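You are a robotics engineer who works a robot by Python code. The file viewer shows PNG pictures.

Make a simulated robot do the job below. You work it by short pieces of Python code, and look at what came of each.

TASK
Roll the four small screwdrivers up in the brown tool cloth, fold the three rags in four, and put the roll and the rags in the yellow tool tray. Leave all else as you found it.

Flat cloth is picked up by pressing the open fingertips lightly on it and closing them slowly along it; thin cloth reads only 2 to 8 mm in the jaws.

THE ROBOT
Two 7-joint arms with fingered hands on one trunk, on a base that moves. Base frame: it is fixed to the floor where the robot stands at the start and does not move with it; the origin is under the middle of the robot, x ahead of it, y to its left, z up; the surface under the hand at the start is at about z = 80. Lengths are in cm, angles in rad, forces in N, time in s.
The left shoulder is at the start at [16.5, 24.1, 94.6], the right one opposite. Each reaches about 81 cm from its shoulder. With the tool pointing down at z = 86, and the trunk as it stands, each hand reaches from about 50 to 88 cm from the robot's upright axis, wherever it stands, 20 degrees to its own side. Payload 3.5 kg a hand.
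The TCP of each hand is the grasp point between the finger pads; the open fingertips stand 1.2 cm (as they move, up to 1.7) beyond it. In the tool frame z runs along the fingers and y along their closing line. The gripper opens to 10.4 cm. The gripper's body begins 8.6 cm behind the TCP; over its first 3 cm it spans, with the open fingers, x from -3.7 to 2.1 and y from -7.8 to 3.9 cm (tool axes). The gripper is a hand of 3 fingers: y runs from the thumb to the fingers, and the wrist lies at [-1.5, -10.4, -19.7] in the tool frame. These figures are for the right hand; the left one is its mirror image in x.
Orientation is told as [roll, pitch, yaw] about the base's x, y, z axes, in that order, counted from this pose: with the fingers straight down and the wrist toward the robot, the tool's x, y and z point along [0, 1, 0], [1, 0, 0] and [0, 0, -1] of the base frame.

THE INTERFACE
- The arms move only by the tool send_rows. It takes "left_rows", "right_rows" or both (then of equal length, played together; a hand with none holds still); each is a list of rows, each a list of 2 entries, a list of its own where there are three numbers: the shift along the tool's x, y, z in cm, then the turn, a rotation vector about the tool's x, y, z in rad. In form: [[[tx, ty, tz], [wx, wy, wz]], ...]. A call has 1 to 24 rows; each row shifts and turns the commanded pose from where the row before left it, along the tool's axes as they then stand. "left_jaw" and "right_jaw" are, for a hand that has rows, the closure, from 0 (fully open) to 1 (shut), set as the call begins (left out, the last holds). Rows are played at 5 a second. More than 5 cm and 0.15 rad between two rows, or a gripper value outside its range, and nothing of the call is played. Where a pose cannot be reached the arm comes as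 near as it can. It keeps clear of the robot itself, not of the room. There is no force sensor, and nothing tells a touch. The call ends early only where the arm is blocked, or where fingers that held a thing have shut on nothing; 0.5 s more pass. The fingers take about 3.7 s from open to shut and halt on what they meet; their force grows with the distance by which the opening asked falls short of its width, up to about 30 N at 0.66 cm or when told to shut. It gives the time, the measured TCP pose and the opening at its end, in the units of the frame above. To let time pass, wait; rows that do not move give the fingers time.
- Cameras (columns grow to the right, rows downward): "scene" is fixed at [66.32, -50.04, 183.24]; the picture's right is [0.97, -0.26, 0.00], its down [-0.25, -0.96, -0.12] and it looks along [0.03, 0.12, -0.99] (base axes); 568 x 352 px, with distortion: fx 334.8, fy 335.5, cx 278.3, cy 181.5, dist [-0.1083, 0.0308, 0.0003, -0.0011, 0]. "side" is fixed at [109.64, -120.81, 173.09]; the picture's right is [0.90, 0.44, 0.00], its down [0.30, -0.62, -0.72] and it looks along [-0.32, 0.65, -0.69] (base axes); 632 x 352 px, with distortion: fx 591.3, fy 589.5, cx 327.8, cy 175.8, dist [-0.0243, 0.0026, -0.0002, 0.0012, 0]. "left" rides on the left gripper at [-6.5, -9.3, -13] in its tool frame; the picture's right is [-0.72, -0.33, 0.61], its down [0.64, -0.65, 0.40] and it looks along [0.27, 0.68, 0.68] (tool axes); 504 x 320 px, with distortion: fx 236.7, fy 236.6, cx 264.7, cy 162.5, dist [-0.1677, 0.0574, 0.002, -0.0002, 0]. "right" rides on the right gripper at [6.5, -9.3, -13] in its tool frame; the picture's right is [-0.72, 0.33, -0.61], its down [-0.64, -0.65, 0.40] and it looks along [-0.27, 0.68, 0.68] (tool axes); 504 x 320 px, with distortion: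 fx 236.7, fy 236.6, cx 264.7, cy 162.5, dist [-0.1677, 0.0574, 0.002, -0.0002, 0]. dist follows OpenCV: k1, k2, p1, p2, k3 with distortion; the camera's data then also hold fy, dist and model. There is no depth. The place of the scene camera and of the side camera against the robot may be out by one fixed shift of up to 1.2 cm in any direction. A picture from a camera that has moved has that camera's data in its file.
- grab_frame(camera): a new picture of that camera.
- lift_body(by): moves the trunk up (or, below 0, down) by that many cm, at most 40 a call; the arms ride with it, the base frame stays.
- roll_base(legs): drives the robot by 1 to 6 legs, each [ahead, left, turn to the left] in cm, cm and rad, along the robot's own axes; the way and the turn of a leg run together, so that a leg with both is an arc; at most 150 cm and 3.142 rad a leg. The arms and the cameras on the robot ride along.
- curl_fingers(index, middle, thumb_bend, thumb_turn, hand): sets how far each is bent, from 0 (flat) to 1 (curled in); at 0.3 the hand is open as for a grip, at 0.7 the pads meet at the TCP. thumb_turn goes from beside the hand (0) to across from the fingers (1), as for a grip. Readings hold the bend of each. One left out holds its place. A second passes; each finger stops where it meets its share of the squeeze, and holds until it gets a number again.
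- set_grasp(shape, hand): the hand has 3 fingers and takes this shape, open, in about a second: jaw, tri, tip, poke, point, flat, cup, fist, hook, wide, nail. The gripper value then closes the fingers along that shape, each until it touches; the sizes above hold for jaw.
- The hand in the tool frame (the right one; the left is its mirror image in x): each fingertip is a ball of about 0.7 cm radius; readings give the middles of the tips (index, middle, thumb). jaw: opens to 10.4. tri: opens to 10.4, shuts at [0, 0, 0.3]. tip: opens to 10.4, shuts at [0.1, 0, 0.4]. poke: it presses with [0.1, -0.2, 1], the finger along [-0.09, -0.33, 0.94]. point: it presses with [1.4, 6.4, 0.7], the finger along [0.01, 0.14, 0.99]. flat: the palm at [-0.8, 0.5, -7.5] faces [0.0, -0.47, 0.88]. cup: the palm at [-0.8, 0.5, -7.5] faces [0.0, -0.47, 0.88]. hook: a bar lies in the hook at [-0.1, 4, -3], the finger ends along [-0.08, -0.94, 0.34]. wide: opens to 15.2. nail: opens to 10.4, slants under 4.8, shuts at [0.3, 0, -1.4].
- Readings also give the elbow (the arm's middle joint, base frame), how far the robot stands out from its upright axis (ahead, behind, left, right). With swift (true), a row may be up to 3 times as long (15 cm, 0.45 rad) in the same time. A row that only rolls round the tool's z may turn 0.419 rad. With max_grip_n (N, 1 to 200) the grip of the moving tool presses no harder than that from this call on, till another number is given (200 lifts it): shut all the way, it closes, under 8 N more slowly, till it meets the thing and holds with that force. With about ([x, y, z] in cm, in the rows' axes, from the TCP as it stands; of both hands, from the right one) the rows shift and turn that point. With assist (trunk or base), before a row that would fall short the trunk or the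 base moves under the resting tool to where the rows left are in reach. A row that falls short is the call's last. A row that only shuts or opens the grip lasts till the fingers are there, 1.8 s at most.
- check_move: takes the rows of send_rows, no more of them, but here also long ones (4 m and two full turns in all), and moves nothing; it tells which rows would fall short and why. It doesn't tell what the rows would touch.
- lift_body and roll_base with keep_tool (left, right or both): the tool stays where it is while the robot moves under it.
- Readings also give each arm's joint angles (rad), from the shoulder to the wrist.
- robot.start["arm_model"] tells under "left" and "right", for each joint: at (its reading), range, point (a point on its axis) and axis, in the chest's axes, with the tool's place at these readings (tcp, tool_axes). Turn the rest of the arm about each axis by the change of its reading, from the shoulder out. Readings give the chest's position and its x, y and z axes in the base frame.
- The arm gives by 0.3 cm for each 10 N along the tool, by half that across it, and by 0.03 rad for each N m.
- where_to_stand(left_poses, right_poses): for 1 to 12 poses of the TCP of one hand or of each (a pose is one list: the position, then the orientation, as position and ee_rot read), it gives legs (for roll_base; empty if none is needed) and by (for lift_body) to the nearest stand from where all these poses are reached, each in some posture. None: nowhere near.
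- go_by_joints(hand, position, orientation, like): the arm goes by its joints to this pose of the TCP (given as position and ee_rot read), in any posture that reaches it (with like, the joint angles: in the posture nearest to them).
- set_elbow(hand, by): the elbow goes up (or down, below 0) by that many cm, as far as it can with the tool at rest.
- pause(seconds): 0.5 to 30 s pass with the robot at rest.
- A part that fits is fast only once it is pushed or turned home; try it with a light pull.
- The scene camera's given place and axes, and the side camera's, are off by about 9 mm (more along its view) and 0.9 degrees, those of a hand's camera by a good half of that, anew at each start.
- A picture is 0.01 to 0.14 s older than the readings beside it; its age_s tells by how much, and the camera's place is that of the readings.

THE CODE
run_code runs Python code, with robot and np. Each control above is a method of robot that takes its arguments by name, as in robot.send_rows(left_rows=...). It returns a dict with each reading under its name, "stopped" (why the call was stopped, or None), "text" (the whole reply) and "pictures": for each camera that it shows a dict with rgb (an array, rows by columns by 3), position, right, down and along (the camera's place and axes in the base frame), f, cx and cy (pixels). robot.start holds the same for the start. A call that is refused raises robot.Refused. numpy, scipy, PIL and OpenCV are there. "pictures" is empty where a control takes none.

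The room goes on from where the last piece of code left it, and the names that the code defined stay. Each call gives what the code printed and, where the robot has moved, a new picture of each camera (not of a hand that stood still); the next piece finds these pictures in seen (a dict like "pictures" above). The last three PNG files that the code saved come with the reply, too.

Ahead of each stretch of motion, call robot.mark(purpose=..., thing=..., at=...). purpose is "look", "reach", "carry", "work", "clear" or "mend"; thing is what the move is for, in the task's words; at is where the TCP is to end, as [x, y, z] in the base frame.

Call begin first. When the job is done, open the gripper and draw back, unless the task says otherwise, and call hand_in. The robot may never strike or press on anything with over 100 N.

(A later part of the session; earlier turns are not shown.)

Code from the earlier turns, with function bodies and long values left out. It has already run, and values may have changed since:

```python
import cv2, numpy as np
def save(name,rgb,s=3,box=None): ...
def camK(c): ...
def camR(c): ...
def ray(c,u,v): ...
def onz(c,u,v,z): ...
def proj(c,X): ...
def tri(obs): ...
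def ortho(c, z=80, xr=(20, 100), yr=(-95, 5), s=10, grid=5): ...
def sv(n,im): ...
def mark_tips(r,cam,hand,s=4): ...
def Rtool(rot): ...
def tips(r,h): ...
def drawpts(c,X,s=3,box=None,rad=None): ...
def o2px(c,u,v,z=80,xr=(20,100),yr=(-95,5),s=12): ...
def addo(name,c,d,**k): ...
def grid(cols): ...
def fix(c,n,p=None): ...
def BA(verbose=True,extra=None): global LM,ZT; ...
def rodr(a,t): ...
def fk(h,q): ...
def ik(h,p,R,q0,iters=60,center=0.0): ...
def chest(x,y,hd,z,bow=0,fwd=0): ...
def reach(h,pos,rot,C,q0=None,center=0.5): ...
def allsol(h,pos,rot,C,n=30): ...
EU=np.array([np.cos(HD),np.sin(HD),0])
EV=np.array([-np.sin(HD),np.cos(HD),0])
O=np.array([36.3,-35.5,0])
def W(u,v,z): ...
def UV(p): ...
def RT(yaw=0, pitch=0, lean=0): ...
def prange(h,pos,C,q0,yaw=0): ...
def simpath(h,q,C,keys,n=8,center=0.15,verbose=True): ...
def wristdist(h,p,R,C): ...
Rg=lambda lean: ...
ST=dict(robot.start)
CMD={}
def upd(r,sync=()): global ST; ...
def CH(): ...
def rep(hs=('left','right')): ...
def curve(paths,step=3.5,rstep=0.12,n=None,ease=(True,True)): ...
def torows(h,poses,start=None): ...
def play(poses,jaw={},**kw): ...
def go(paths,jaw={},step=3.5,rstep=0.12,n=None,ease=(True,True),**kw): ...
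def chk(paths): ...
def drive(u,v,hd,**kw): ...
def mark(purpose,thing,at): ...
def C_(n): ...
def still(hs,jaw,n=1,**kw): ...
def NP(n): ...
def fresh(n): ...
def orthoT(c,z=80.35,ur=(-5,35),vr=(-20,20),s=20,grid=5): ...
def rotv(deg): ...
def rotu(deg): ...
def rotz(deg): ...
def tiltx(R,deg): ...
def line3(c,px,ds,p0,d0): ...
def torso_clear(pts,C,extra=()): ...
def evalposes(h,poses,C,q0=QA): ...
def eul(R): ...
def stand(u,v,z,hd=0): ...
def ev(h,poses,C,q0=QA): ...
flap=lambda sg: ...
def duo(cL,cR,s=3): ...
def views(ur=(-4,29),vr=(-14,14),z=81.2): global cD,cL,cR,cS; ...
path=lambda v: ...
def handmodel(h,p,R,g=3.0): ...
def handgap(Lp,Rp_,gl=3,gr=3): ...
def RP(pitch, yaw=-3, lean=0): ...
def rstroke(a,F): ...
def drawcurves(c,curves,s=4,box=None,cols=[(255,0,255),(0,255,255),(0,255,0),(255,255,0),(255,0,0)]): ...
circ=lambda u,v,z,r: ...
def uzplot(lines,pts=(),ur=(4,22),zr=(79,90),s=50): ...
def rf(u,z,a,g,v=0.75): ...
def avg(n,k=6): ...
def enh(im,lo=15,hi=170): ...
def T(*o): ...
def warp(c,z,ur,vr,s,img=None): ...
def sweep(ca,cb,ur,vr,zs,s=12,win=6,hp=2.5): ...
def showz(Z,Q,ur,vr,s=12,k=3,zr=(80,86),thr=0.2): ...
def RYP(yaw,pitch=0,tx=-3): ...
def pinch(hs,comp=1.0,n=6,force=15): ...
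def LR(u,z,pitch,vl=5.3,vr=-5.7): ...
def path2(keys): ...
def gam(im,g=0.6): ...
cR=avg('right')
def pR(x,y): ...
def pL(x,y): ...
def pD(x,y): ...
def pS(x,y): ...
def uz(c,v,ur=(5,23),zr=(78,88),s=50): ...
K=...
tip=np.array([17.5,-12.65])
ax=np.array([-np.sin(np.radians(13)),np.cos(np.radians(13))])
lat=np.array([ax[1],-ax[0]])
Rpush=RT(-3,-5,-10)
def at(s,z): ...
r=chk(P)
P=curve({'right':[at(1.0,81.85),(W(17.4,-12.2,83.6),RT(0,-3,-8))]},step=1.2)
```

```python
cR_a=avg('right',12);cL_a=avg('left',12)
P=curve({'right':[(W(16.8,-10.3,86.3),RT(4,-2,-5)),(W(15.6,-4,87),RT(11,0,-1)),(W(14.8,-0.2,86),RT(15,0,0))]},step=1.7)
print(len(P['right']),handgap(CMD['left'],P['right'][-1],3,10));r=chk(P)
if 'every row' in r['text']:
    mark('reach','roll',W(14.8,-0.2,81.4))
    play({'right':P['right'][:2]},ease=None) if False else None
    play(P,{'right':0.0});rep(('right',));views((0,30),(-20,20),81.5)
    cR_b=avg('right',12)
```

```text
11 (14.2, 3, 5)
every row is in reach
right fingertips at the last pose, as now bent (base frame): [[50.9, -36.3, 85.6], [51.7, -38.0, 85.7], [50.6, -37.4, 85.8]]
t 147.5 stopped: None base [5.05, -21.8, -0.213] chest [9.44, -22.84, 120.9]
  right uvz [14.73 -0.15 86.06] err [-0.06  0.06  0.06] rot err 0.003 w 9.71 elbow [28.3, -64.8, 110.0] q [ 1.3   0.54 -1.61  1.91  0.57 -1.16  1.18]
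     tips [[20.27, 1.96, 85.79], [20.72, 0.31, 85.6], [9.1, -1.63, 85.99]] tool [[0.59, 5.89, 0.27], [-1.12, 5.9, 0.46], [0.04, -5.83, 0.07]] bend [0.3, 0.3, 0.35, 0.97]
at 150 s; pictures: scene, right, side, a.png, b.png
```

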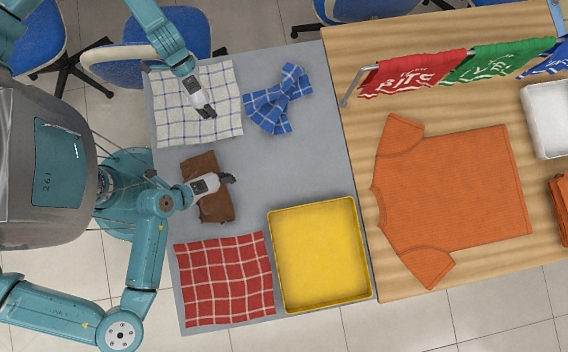

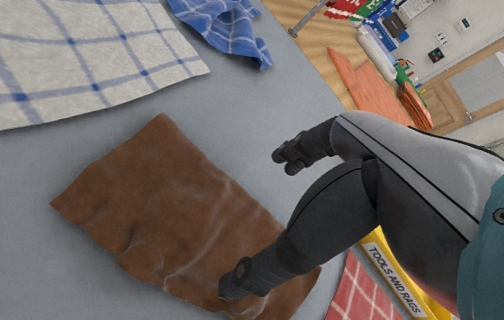

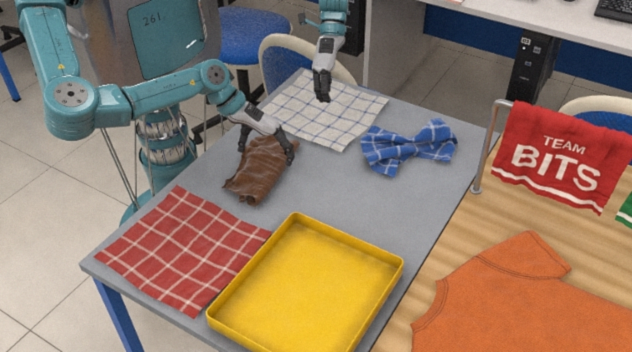

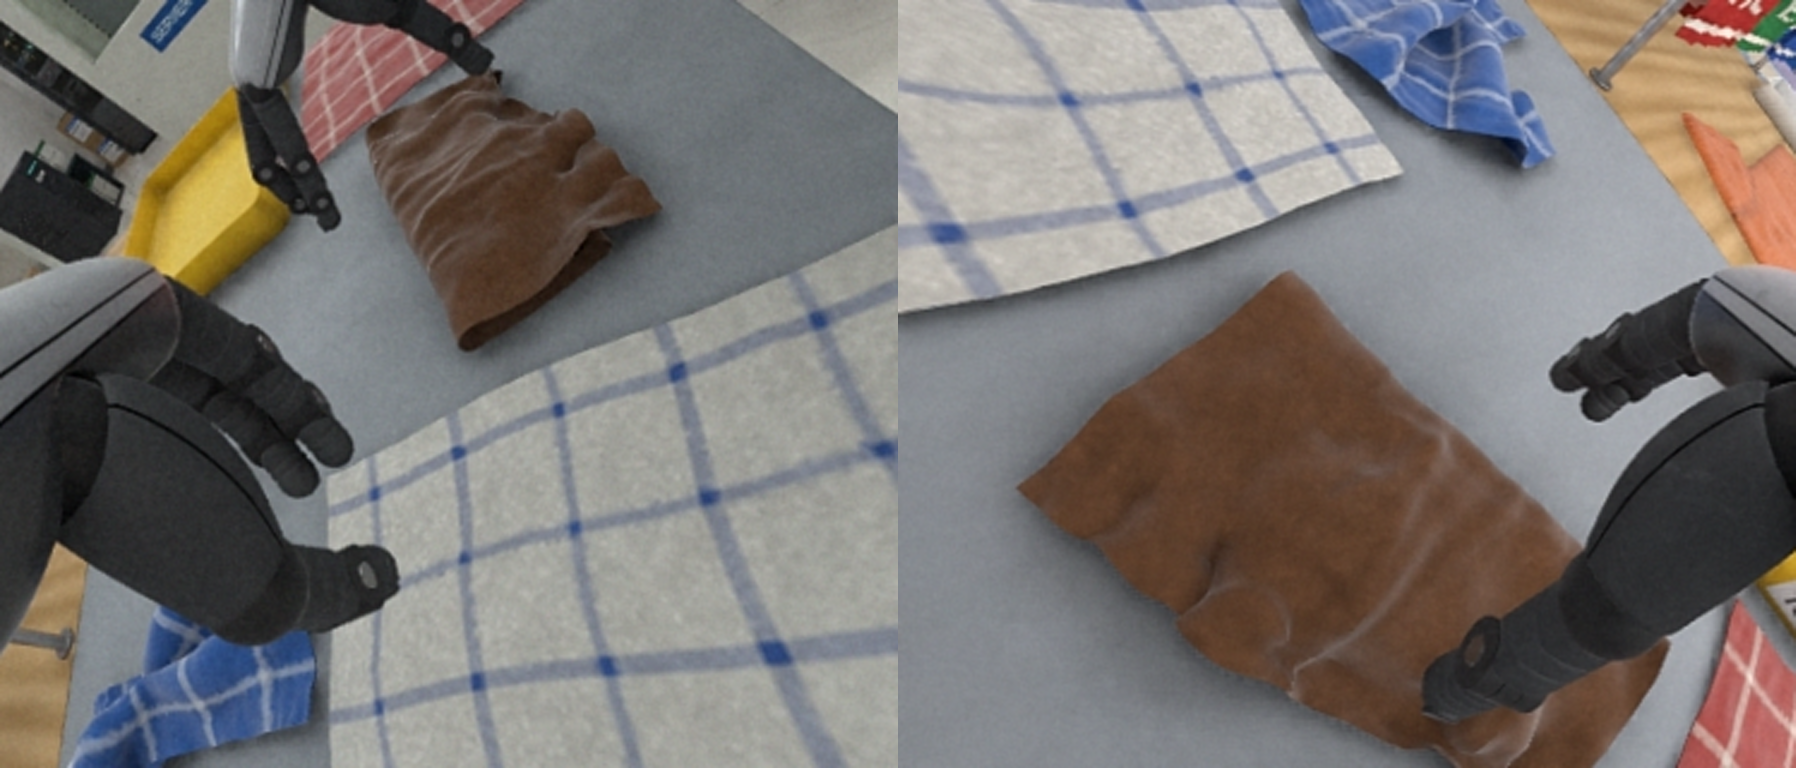

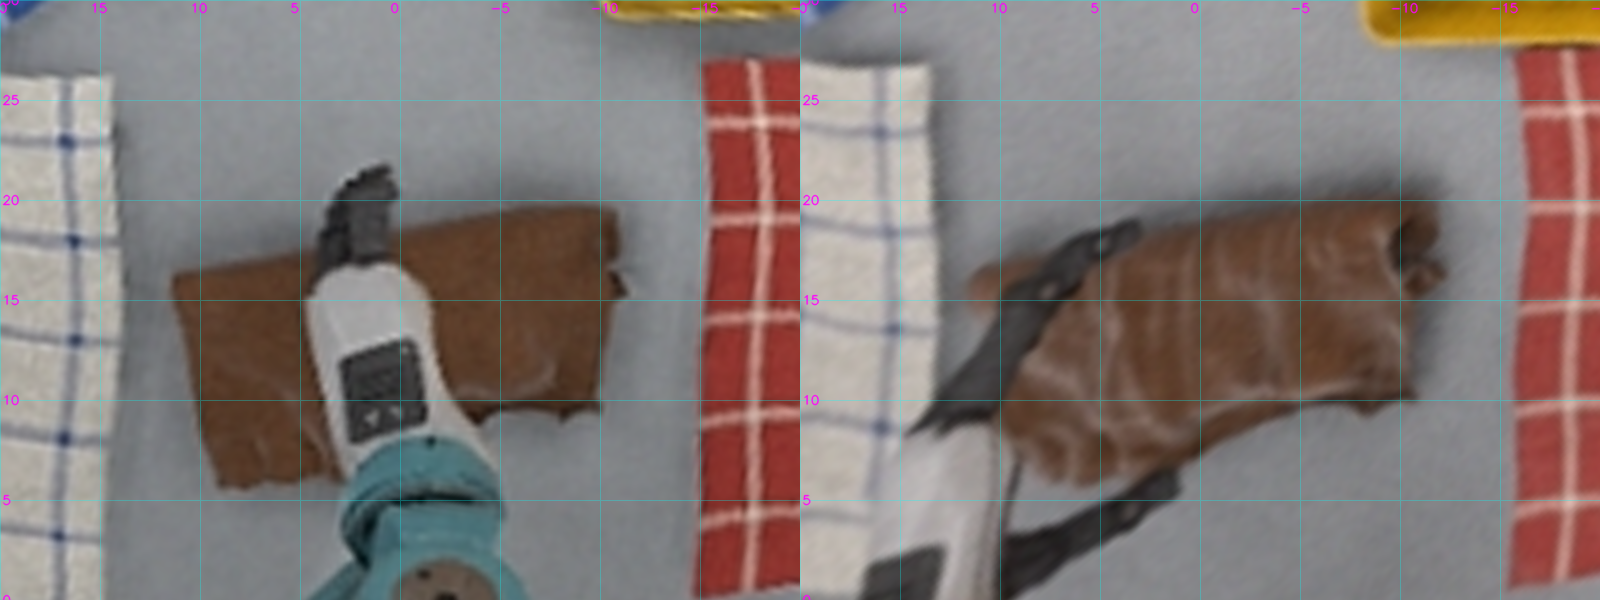

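```python
def ortho_raw(c,z,ur,vr,s):
    Wd=int((vr[1]-vr[0])*s);H=int((ur[1]-ur[0])*s)
    V,U=np.meshgrid(vr[1]-(np.arange(Wd)+.5)/s,ur[1]-(np.arange(H)+.5)/s)
    X=O+U[...,None]*EU+V[...,None]*EV+np.array([0,0,z]);uv=proj(c,X).astype(np.float32)
    return cv2.remap(c['rgb'].astype(np.float32),uv[...,0],uv[...,1],cv2.INTER_CUBIC)
def sweep(cams,ur,vr,zs,s=12,win=1.2,chan=None):
    sc=[]
    for z in zs:
        ims=[]
        for c in cams:
            im=ortho_raw(c,z,ur,vr,s);g=np.log(5+np.clip(im[...,0] if chan is None else chan(im),0,None))
            g=cv2.GaussianBlur(g,(0,0),0.08*s)-cv2.GaussianBlur(g,(0,0),0.35*s);ims.append(g)
        B=lambda a:cv2.GaussianBlur(a,(0,0),win*s/2);t=0;n=0
        for i in range(len(ims)):
            for j in range(i):
                t=t+B(ims[i]*ims[j])/np.sqrt(B(ims[i]**2)*B(ims[j]**2)+1e-12);n+=1
        sc.append(t/n)
    sc=np.array(sc);return zs[sc.argmax(0)],sc.max(0)
ur=(4,22);vr=(-12,12);zs=np.arange(80,85.01,0.1)
Z,Q=sweep([cR_a,cR_b],ur,vr,zs,chan=lambda im:im[...,0]-0.9*im[...,2])
def showZ(Z,Q,ur,vr,s,thr=0.35,lo=80,hi=85,k=3):
    im=cv2.applyColorMap(np.clip((Z-lo)/(hi-lo)*255,0,255).astype(np.uint8),cv2.COLORMAP_JET)[...,::-1].copy();im[Q<thr]=40
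    im=cv2.resize(im,None,fx=k,fy=k,interpolation=cv2.INTER_NEAREST)
    for u in range(ur[0]+1,ur[1],2):
        for v in range(vr[0]+1,vr[1],2):
            i=int((ur[1]-u)*s);j=int((vr[1]-v)*s)
            if Q[i,j]>thr: cv2.putText(im,'%.1f'%(Z[i,j]-80),(j*k-12,i*k+4),0,.45,(0,0,0),1,cv2.LINE_AA)
    for u in range(ur[0]+1,ur[1],2): cv2.putText(im,str(u),(2,int((ur[1]-u)*s*k)+4),0,.45,(255,255,255),1)
    for v in range(vr[0]+1,vr[1],2): cv2.putText(im,str(v),(int((vr[1]-v)*s*k)-8,12),0,.45,(255,255,255),1)
    return im
sv('a.png',np.hstack([showZ(Z,Q,ur,vr,12),gam(orthoT(cR_b,81,ur,vr,36))]))
for v in (3,1,-1,-2,-4):
    j=int((vr[1]-v)*12);print(v,[(u,round(float(Z[int((ur[1]-u)*12),j]),1),round(float(Q[int((ur[1]-u)*12),j]),1)) for u in np.arange(7,19.1,1.0).tolist()])
```

```text
3 [(7.0, 81.9, 0.0), (8.0, 85.0, 0.0), (9.0, 80.9, 0.0), (10.0, 80.0, 0.0), (11.0, 82.8, -0.0), (12.0, 80.8, 0.1), (13.0, 84.6, 0.1), (14.0, 82.7, 0.2), (15.0, 82.6, 0.6), (16.0, 82.5, 0.9), (17.0, 82.1, 0.9), (18.0, 81.8, 1.0), (19.0, 81.5, 1.0)]
1 [(7.0, 84.4, -0.0), (8.0, 81.9, 0.0), (9.0, 81.6, 0.1), (10.0, 85.0, 0.2), (11.0, 80.8, 0.2), (12.0, 82.9, 0.2), (13.0, 82.6, 0.2), (14.0, 84.6, 0.6), (15.0, 83.9, 0.8), (16.0, 82.8, 0.9), (17.0, 82.3, 1.0), (18.0, 82.1, 1.0), (19.0, 81.7, 1.0)]
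-1 [(7.0, 80.0, 0.0), (8.0, 84.5, 0.0), (9.0, 84.5, 0.2), (10.0, 84.6, 0.1), (11.0, 82.1, 0.1), (12.0, 82.2, 0.2), (13.0, 82.3, 0.3), (14.0, 82.3, 0.3), (15.0, 84.3, 0.6), (16.0, 82.4, 0.8), (17.0, 82.3, 0.9), (18.0, 82.1, 1.0), (19.0, 81.9, 1.0)]
-2 [(7.0, 80.1, 0.3), (8.0, 80.0, 0.5), (9.0, 80.0, 0.5), (10.0, 80.0, 0.3), (11.0, 81.4, 0.2), (12.0, 82.5, 0.3), (13.0, 80.0, 0.2), (14.0, 80.0, 0.2), (15.0, 85.0, 0.3), (16.0, 84.0, 0.6), (17.0, 82.6, 0.9), (18.0, 82.2, 1.0), (19.0, 82.1, 1.0)]
-4 [(7.0, 85.0, 0.6), (8.0, 84.8, 0.8), (9.0, 80.6, 0.8), (10.0, 80.3, 0.6), (11.0, 80.0, 0.4), (12.0, 81.5, 0.1), (13.0, 81.2, 0.2), (14.0, 80.3, 0.3), (15.0, 80.0, 0.5), (16.0, 83.1, 0.4), (17.0, 82.9, 0.2), (18.0, 82.2, 0.4), (19.0, 81.6, 0.6)]
at 150 s; pictures: a.png
```

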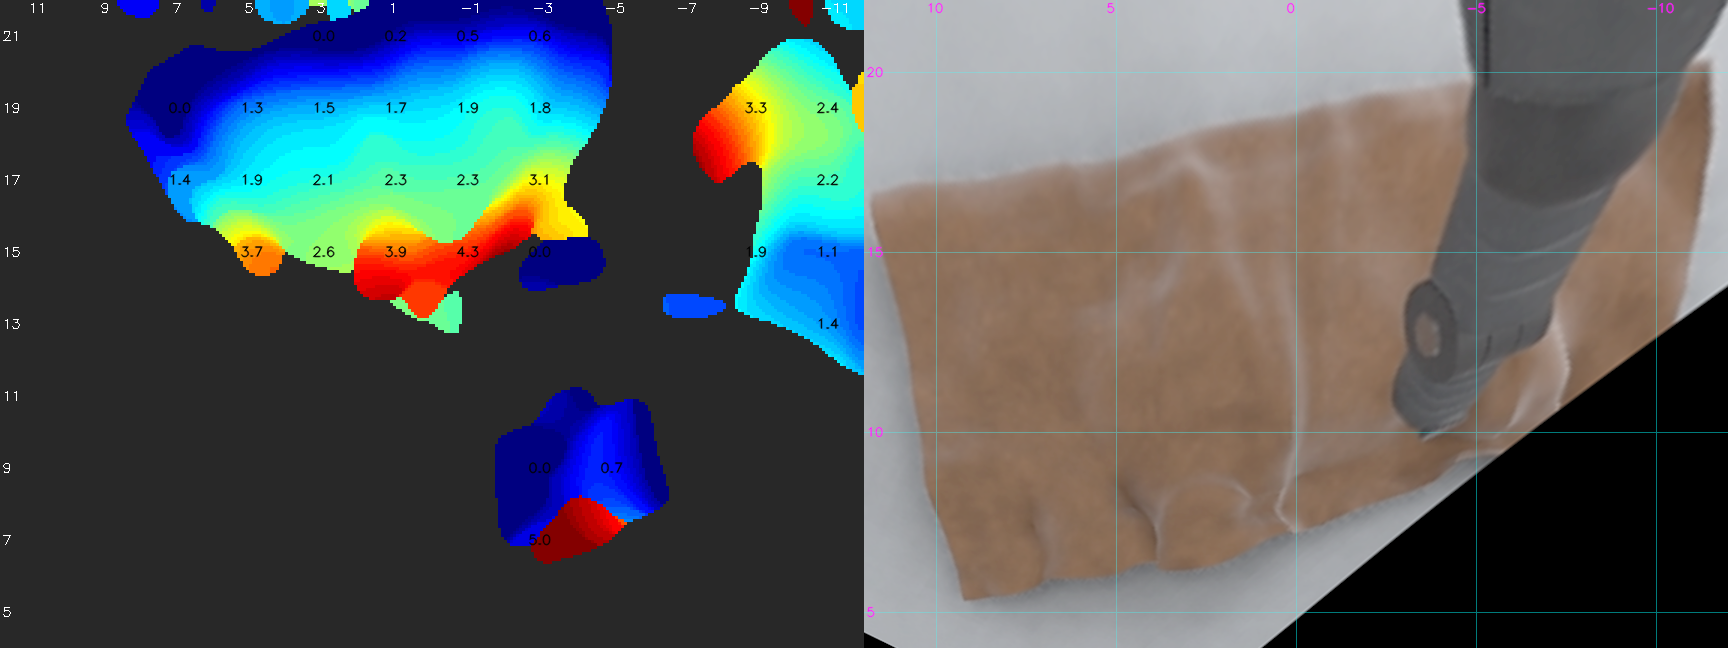

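```python
YW=15
nrm=np.array([np.cos(np.radians(YW)),np.sin(np.radians(YW))])
Rg=RP(-2,YW)
TH=np.array([8.9,-1.75])
def frm_thumb(th,half,z,R=None):
    q=th+nrm*half;return (W(q[0],q[1],z),Rg if R is None else R)
P=curve({'right':[frm_thumb(TH,5.9,83),frm_thumb(TH,5.9,81.3)]},step=1.4)
# whole manoeuvre in reach?
test=P['right']+[frm_thumb(TH,3,81.3),frm_thumb(TH-nrm*4.5,5.2,81.3)]
r=chk({'right':test})
if 'every row' in r['text']:
    play(P);rep(('right',));views((0,30),(-20,20),81.5)
```

```text
every row is in reach
right fingertips at the last pose, as now bent (base frame): [[51.3, -36.3, 81.2], [51.6, -38.0, 81.1], [39.8, -38.9, 81.0]]
t 153.4 stopped: None base [5.05, -21.8, -0.213] chest [9.45, -22.83, 120.9]
  right uvz [14.54 -0.2  81.31] err [-0.06  0.03  0.01] rot err 0.003 w 9.71 elbow [27.1, -64.3, 107.2] q [ 1.19  0.53 -1.64  1.84  0.41 -1.07  1.22]
     tips [[20.08, 1.9, 81.23], [20.54, 0.26, 81.05], [8.9, -1.68, 81.05]] tool [[0.59, 5.89, 0.27], [-1.12, 5.9, 0.46], [0.04, -5.83, 0.07]] bend [0.3, 0.3, 0.35, 0.97]
at 154 s; pictures: scene, right, side, a.png, b.png
```

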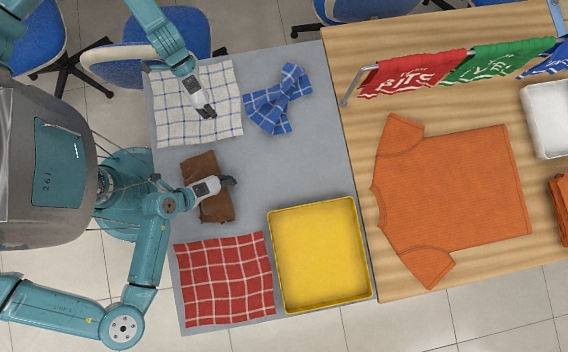

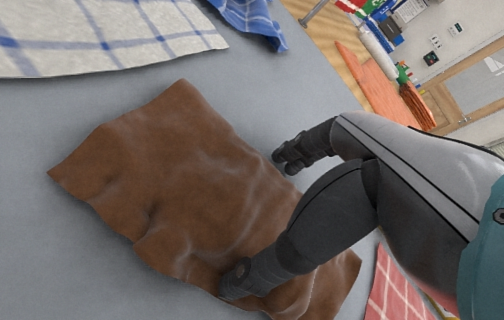

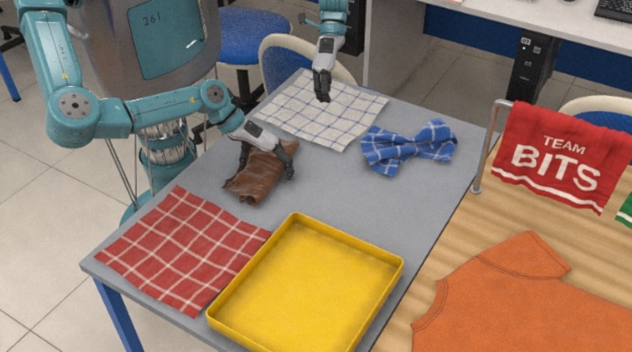

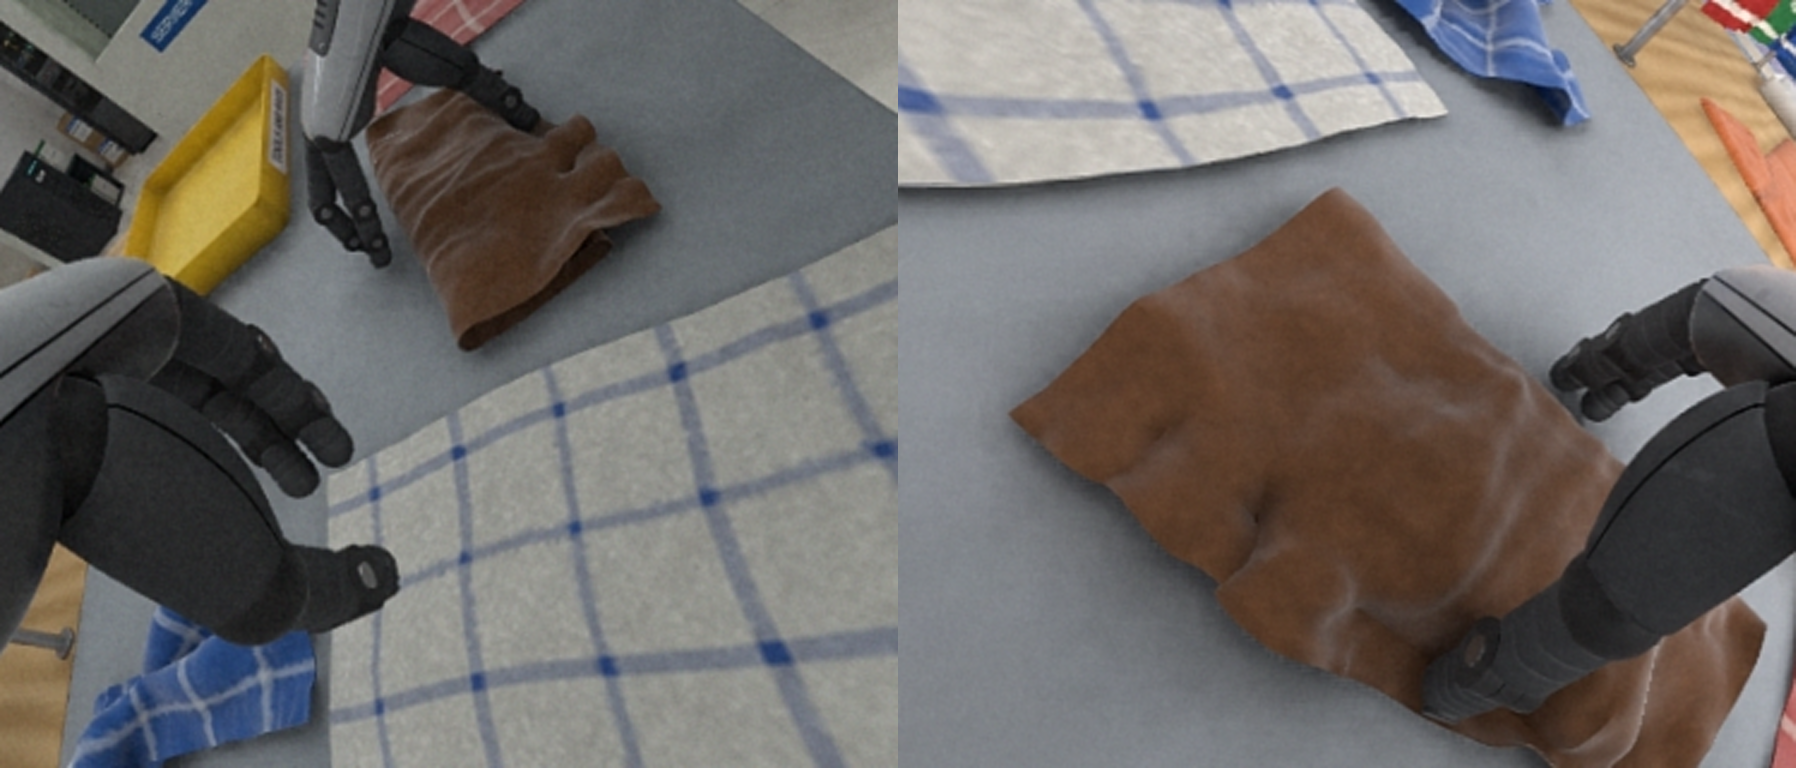

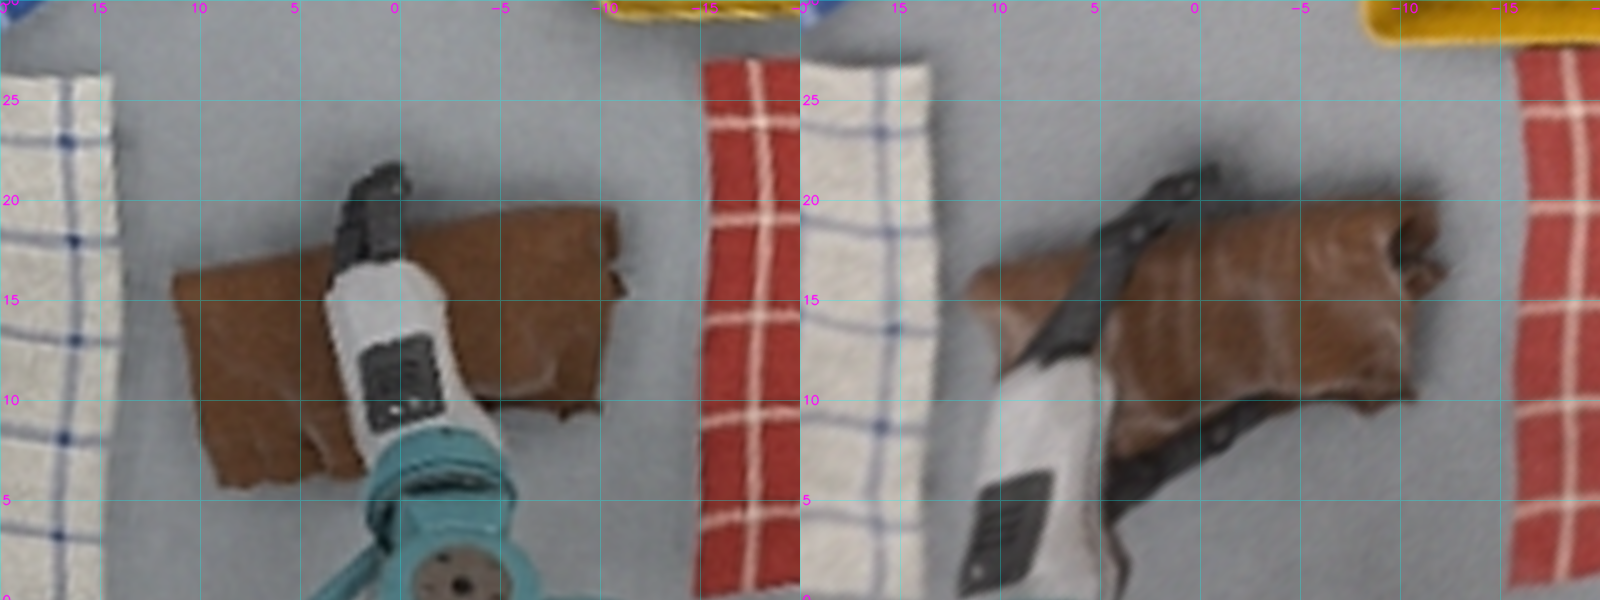

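```python
mark('work','roll',frm_thumb(TH,3.1,81.45)[0])
n=10
poses=[frm_thumb(TH+nrm*0.15*f,5.85-(5.85-3.0)*f,81.25+0.2*f,RP(-2-2*f,YW)) for f in np.arange(1,n+1)/n]
play({'right':poses},{'right':0.56},max_grip_n=10);rep(('right',));views((0,30),(-20,20),81.5)
```

```text
t 156.1 stopped: None base [5.05, -21.8, -0.213] chest [9.44, -22.83, 120.92]
  right uvz [11.85 -0.89 81.54] err [-0.09  0.05  0.09] rot err 0.006 w 3.45 elbow [25.5, -65.8, 106.9] q [ 1.16  0.6  -1.66  1.97  0.31 -1.11  1.29]
     tips [[14.15, 0.32, 81.32], [14.4, -1.35, 81.34], [9.44, -1.59, 81.09]] tool [[0.57, 2.52, 0.39], [-1.11, 2.33, 0.35], [-0.05, -2.53, 0.29]] bend [0.56, 0.58, 0.57, 1.0]
at 156 s; pictures: scene, right, side, a.png, b.png
```

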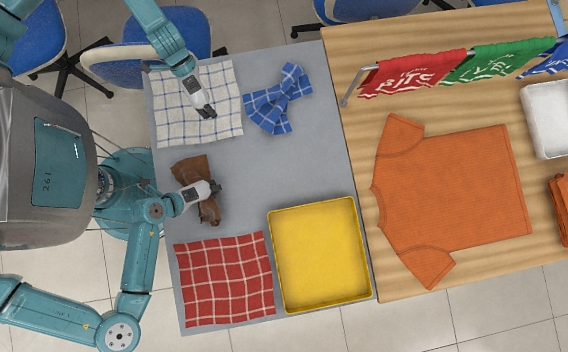

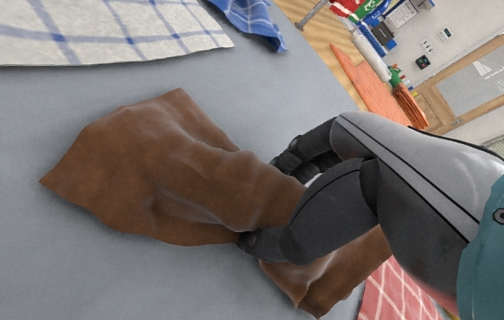

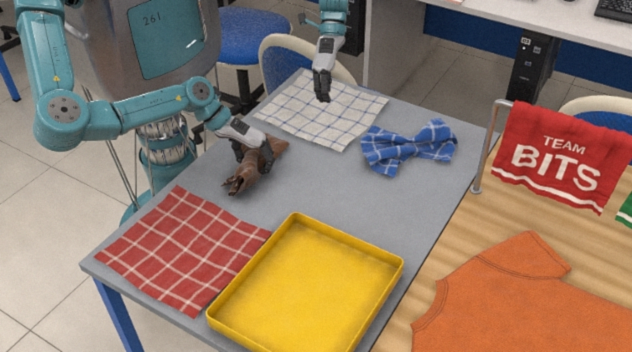

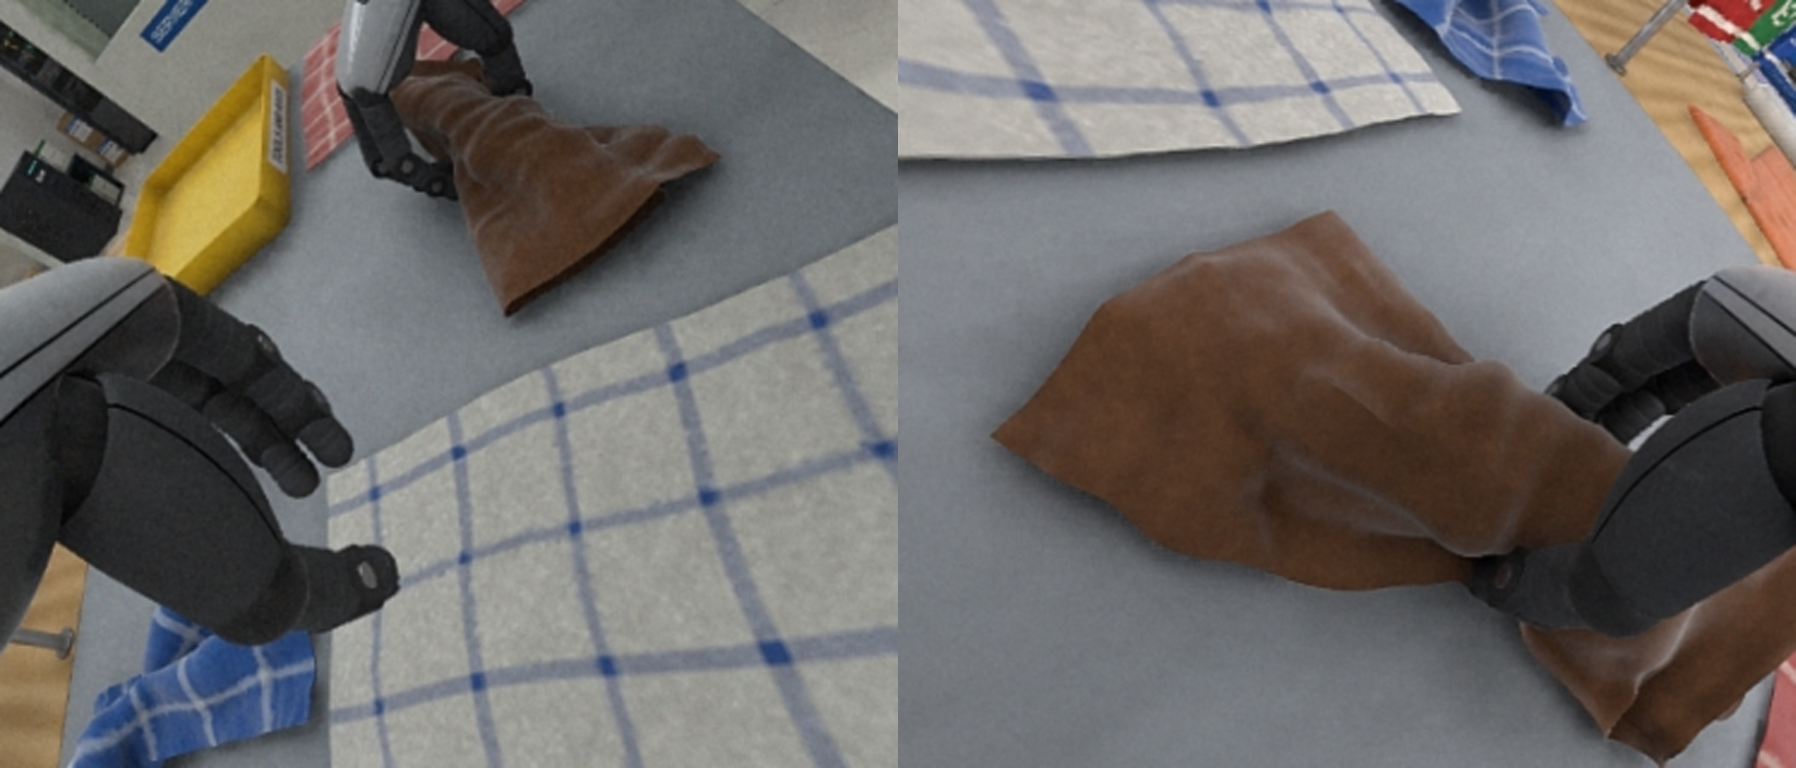

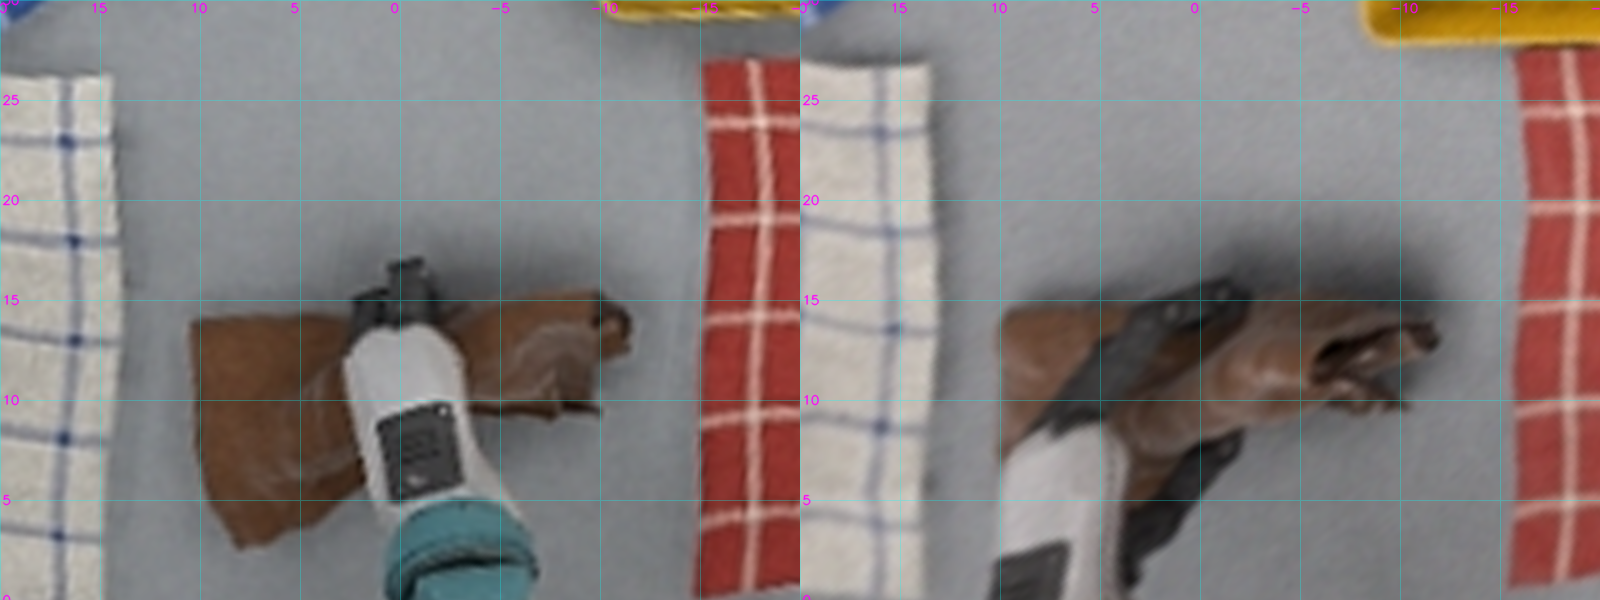

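```python
cR=avg('right');cL=avg('left');cS=avg('scene',10);cD=avg('side',10)
save('a.png',gam(cR['rgb']),3.2,(20,60,420,320))
save('b.png',gam(cL['rgb']),7,(265,10,440,140))
im1=cv2.resize(gam(cD['rgb'])[115:215,210:300],None,fx=9,fy=9,interpolation=cv2.INTER_CUBIC)
im2=cv2.resize(gam(cS['rgb'])[145:235,165:235],None,fx=10,fy=10,interpolation=cv2.INTER_CUBIC)
sv('c.png',np.hstack([im1,im2]))
r=robot.grab_frame(camera='scene');print({k:v for k,v in r.items() if 'right' in k})
```

```text
{}
at 156 s; pictures: a.png, b.png, c.png
```

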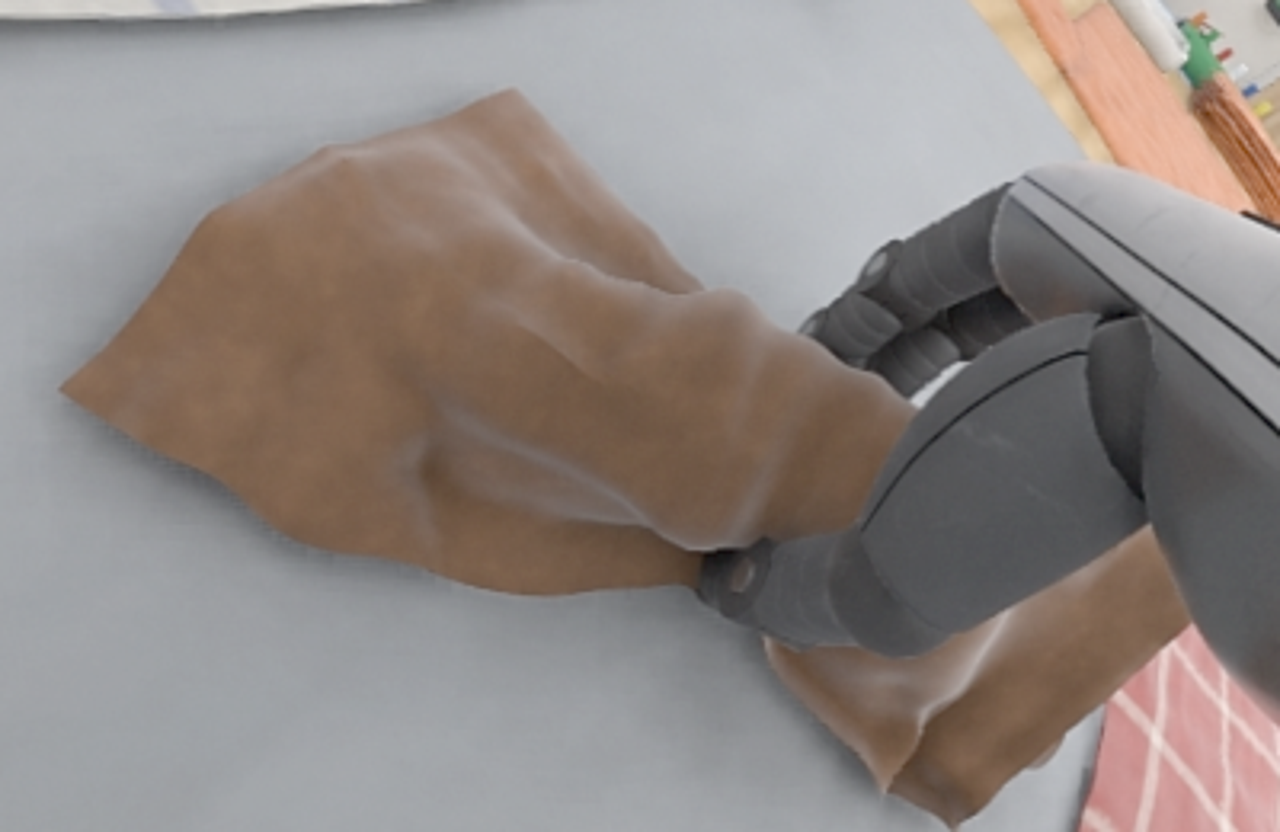

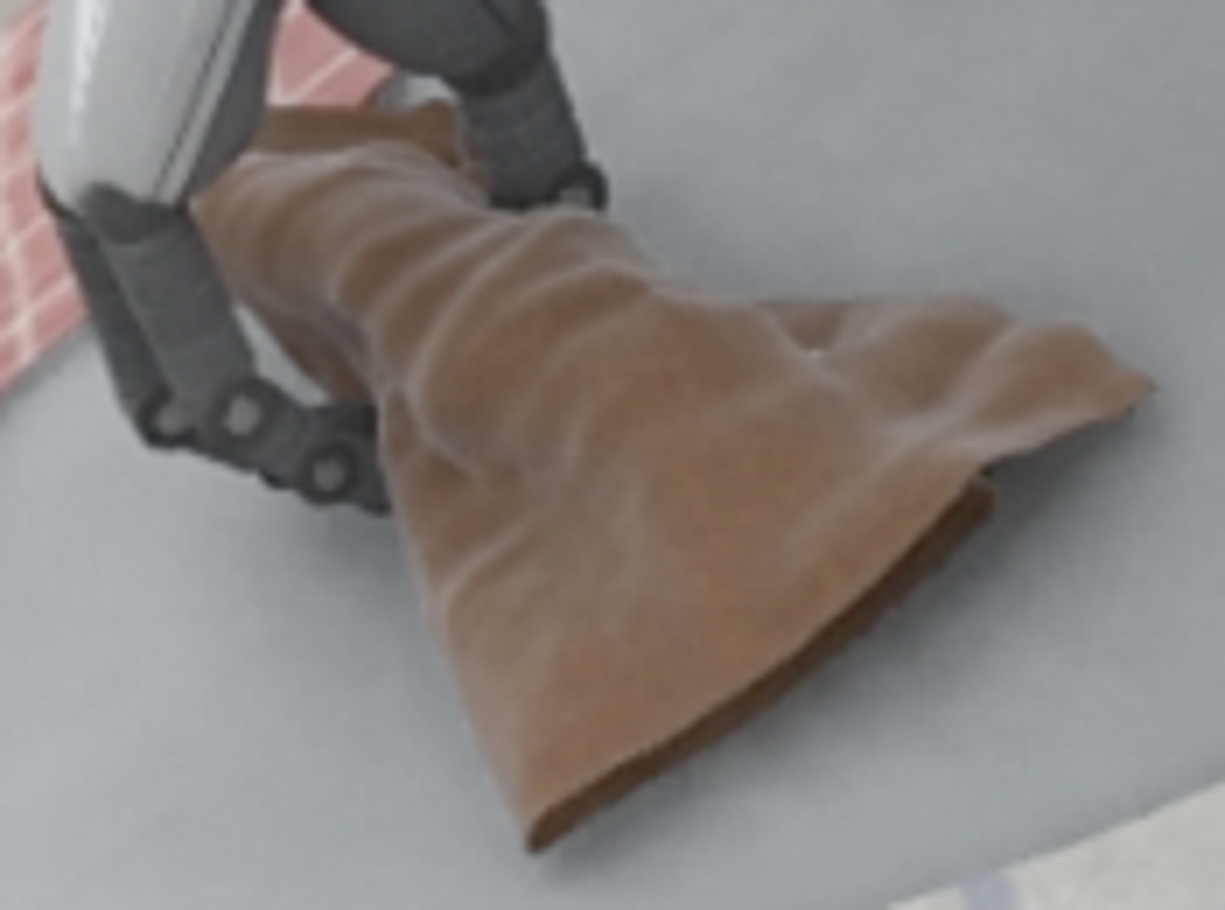

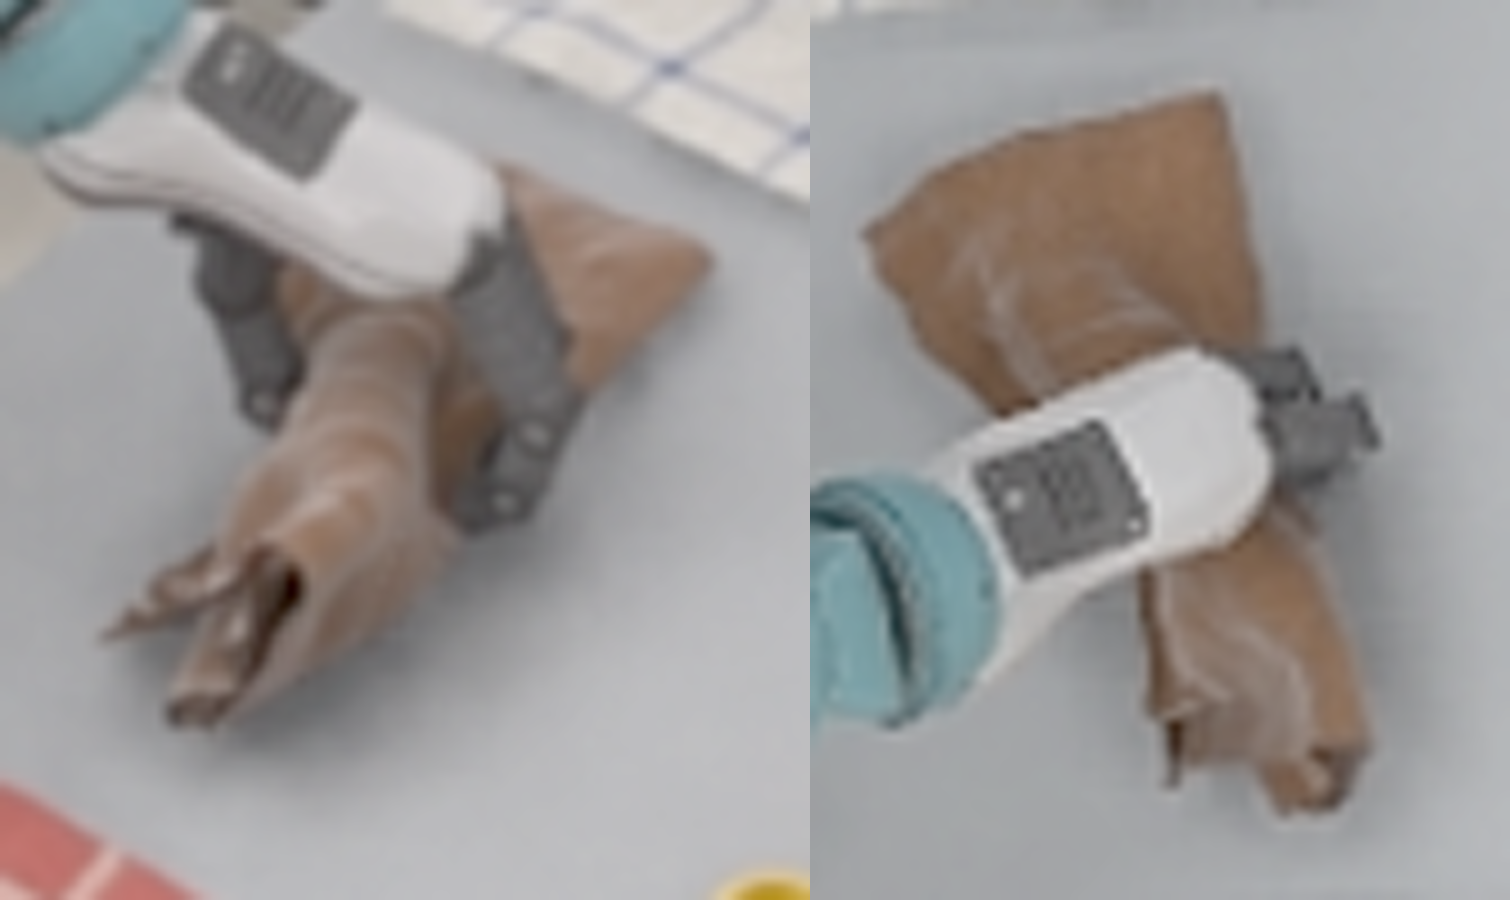

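```python
th=tips(ST,'right')[2]
im=gam(cR['rgb']);k=8;box=(170,195,340,320)
im=cv2.resize(im[box[1]:box[3],box[0]:box[2]],None,fx=k,fy=k,interpolation=cv2.INTER_CUBIC)
for X,col in ((th,(255,0,0)),(th-[0,0,0.7],(0,255,0))):
    p=(proj(cR,X)-box[:2]+.5)*k;cv2.circle(im,tuple(int(a) for a in p),5,col,-1)
sv('a.png',im)
o=gam(orthoT(cR,80.45,(0,20),(-12,12),40));u,v,_=UV(th);cv2.circle(o,(int((12-v)*40),int((20-u)*40)),6,(0,255,0),-1);sv('b.png',o)
def pR(x,y): return (cR,20+x/3.2-.5,60+y/3.2-.5)
def pL(x,y): return (cL,265+x/7-.5,10+y/7-.5)
def pD(x,y): return (cD,210+x/9-.5,115+y/9-.5)
def pS(x,y): return (cS,165+(x-810)/10-.5,145+y/10-.5)
print('tail left');T(pR(60,390),pL(1158,385),pS(865,235))
print('front left');T(pR(515,90),pL(535,850),pS(1220,95))
print('rear left',UV(onz(cL,*pL(995,490)[1:],80.8)))
print('right top');T(pD(265,548),pS(1305,760))
print('right inner');T(pD(170,718),pS(1280,810))
print('tail right');T(pD(103,635),pS(1172,785))
print('hump');T(pR(735,295),pL(450,470))
```

```text
tail left
[ 2.23  8.28 80.6 ] [0.11, 0.12, 0.14]
front left
[13.66 10.63 80.79] [0.17, 0.17, 0.19]
rear left [ 4.77  8.73 80.8 ]
right top
[14.59 -9.88 86.69] [0.29, 0.29]
right inner
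[ 12.29 -11.27  80.82] [0.03, 0.03]
tail right
[  9.23 -10.02  81.11] [0.07, 0.07]
hump
[12.42  3.31 83.05] [0.39, 0.39]
at 156 s; pictures: a.png, b.png
```

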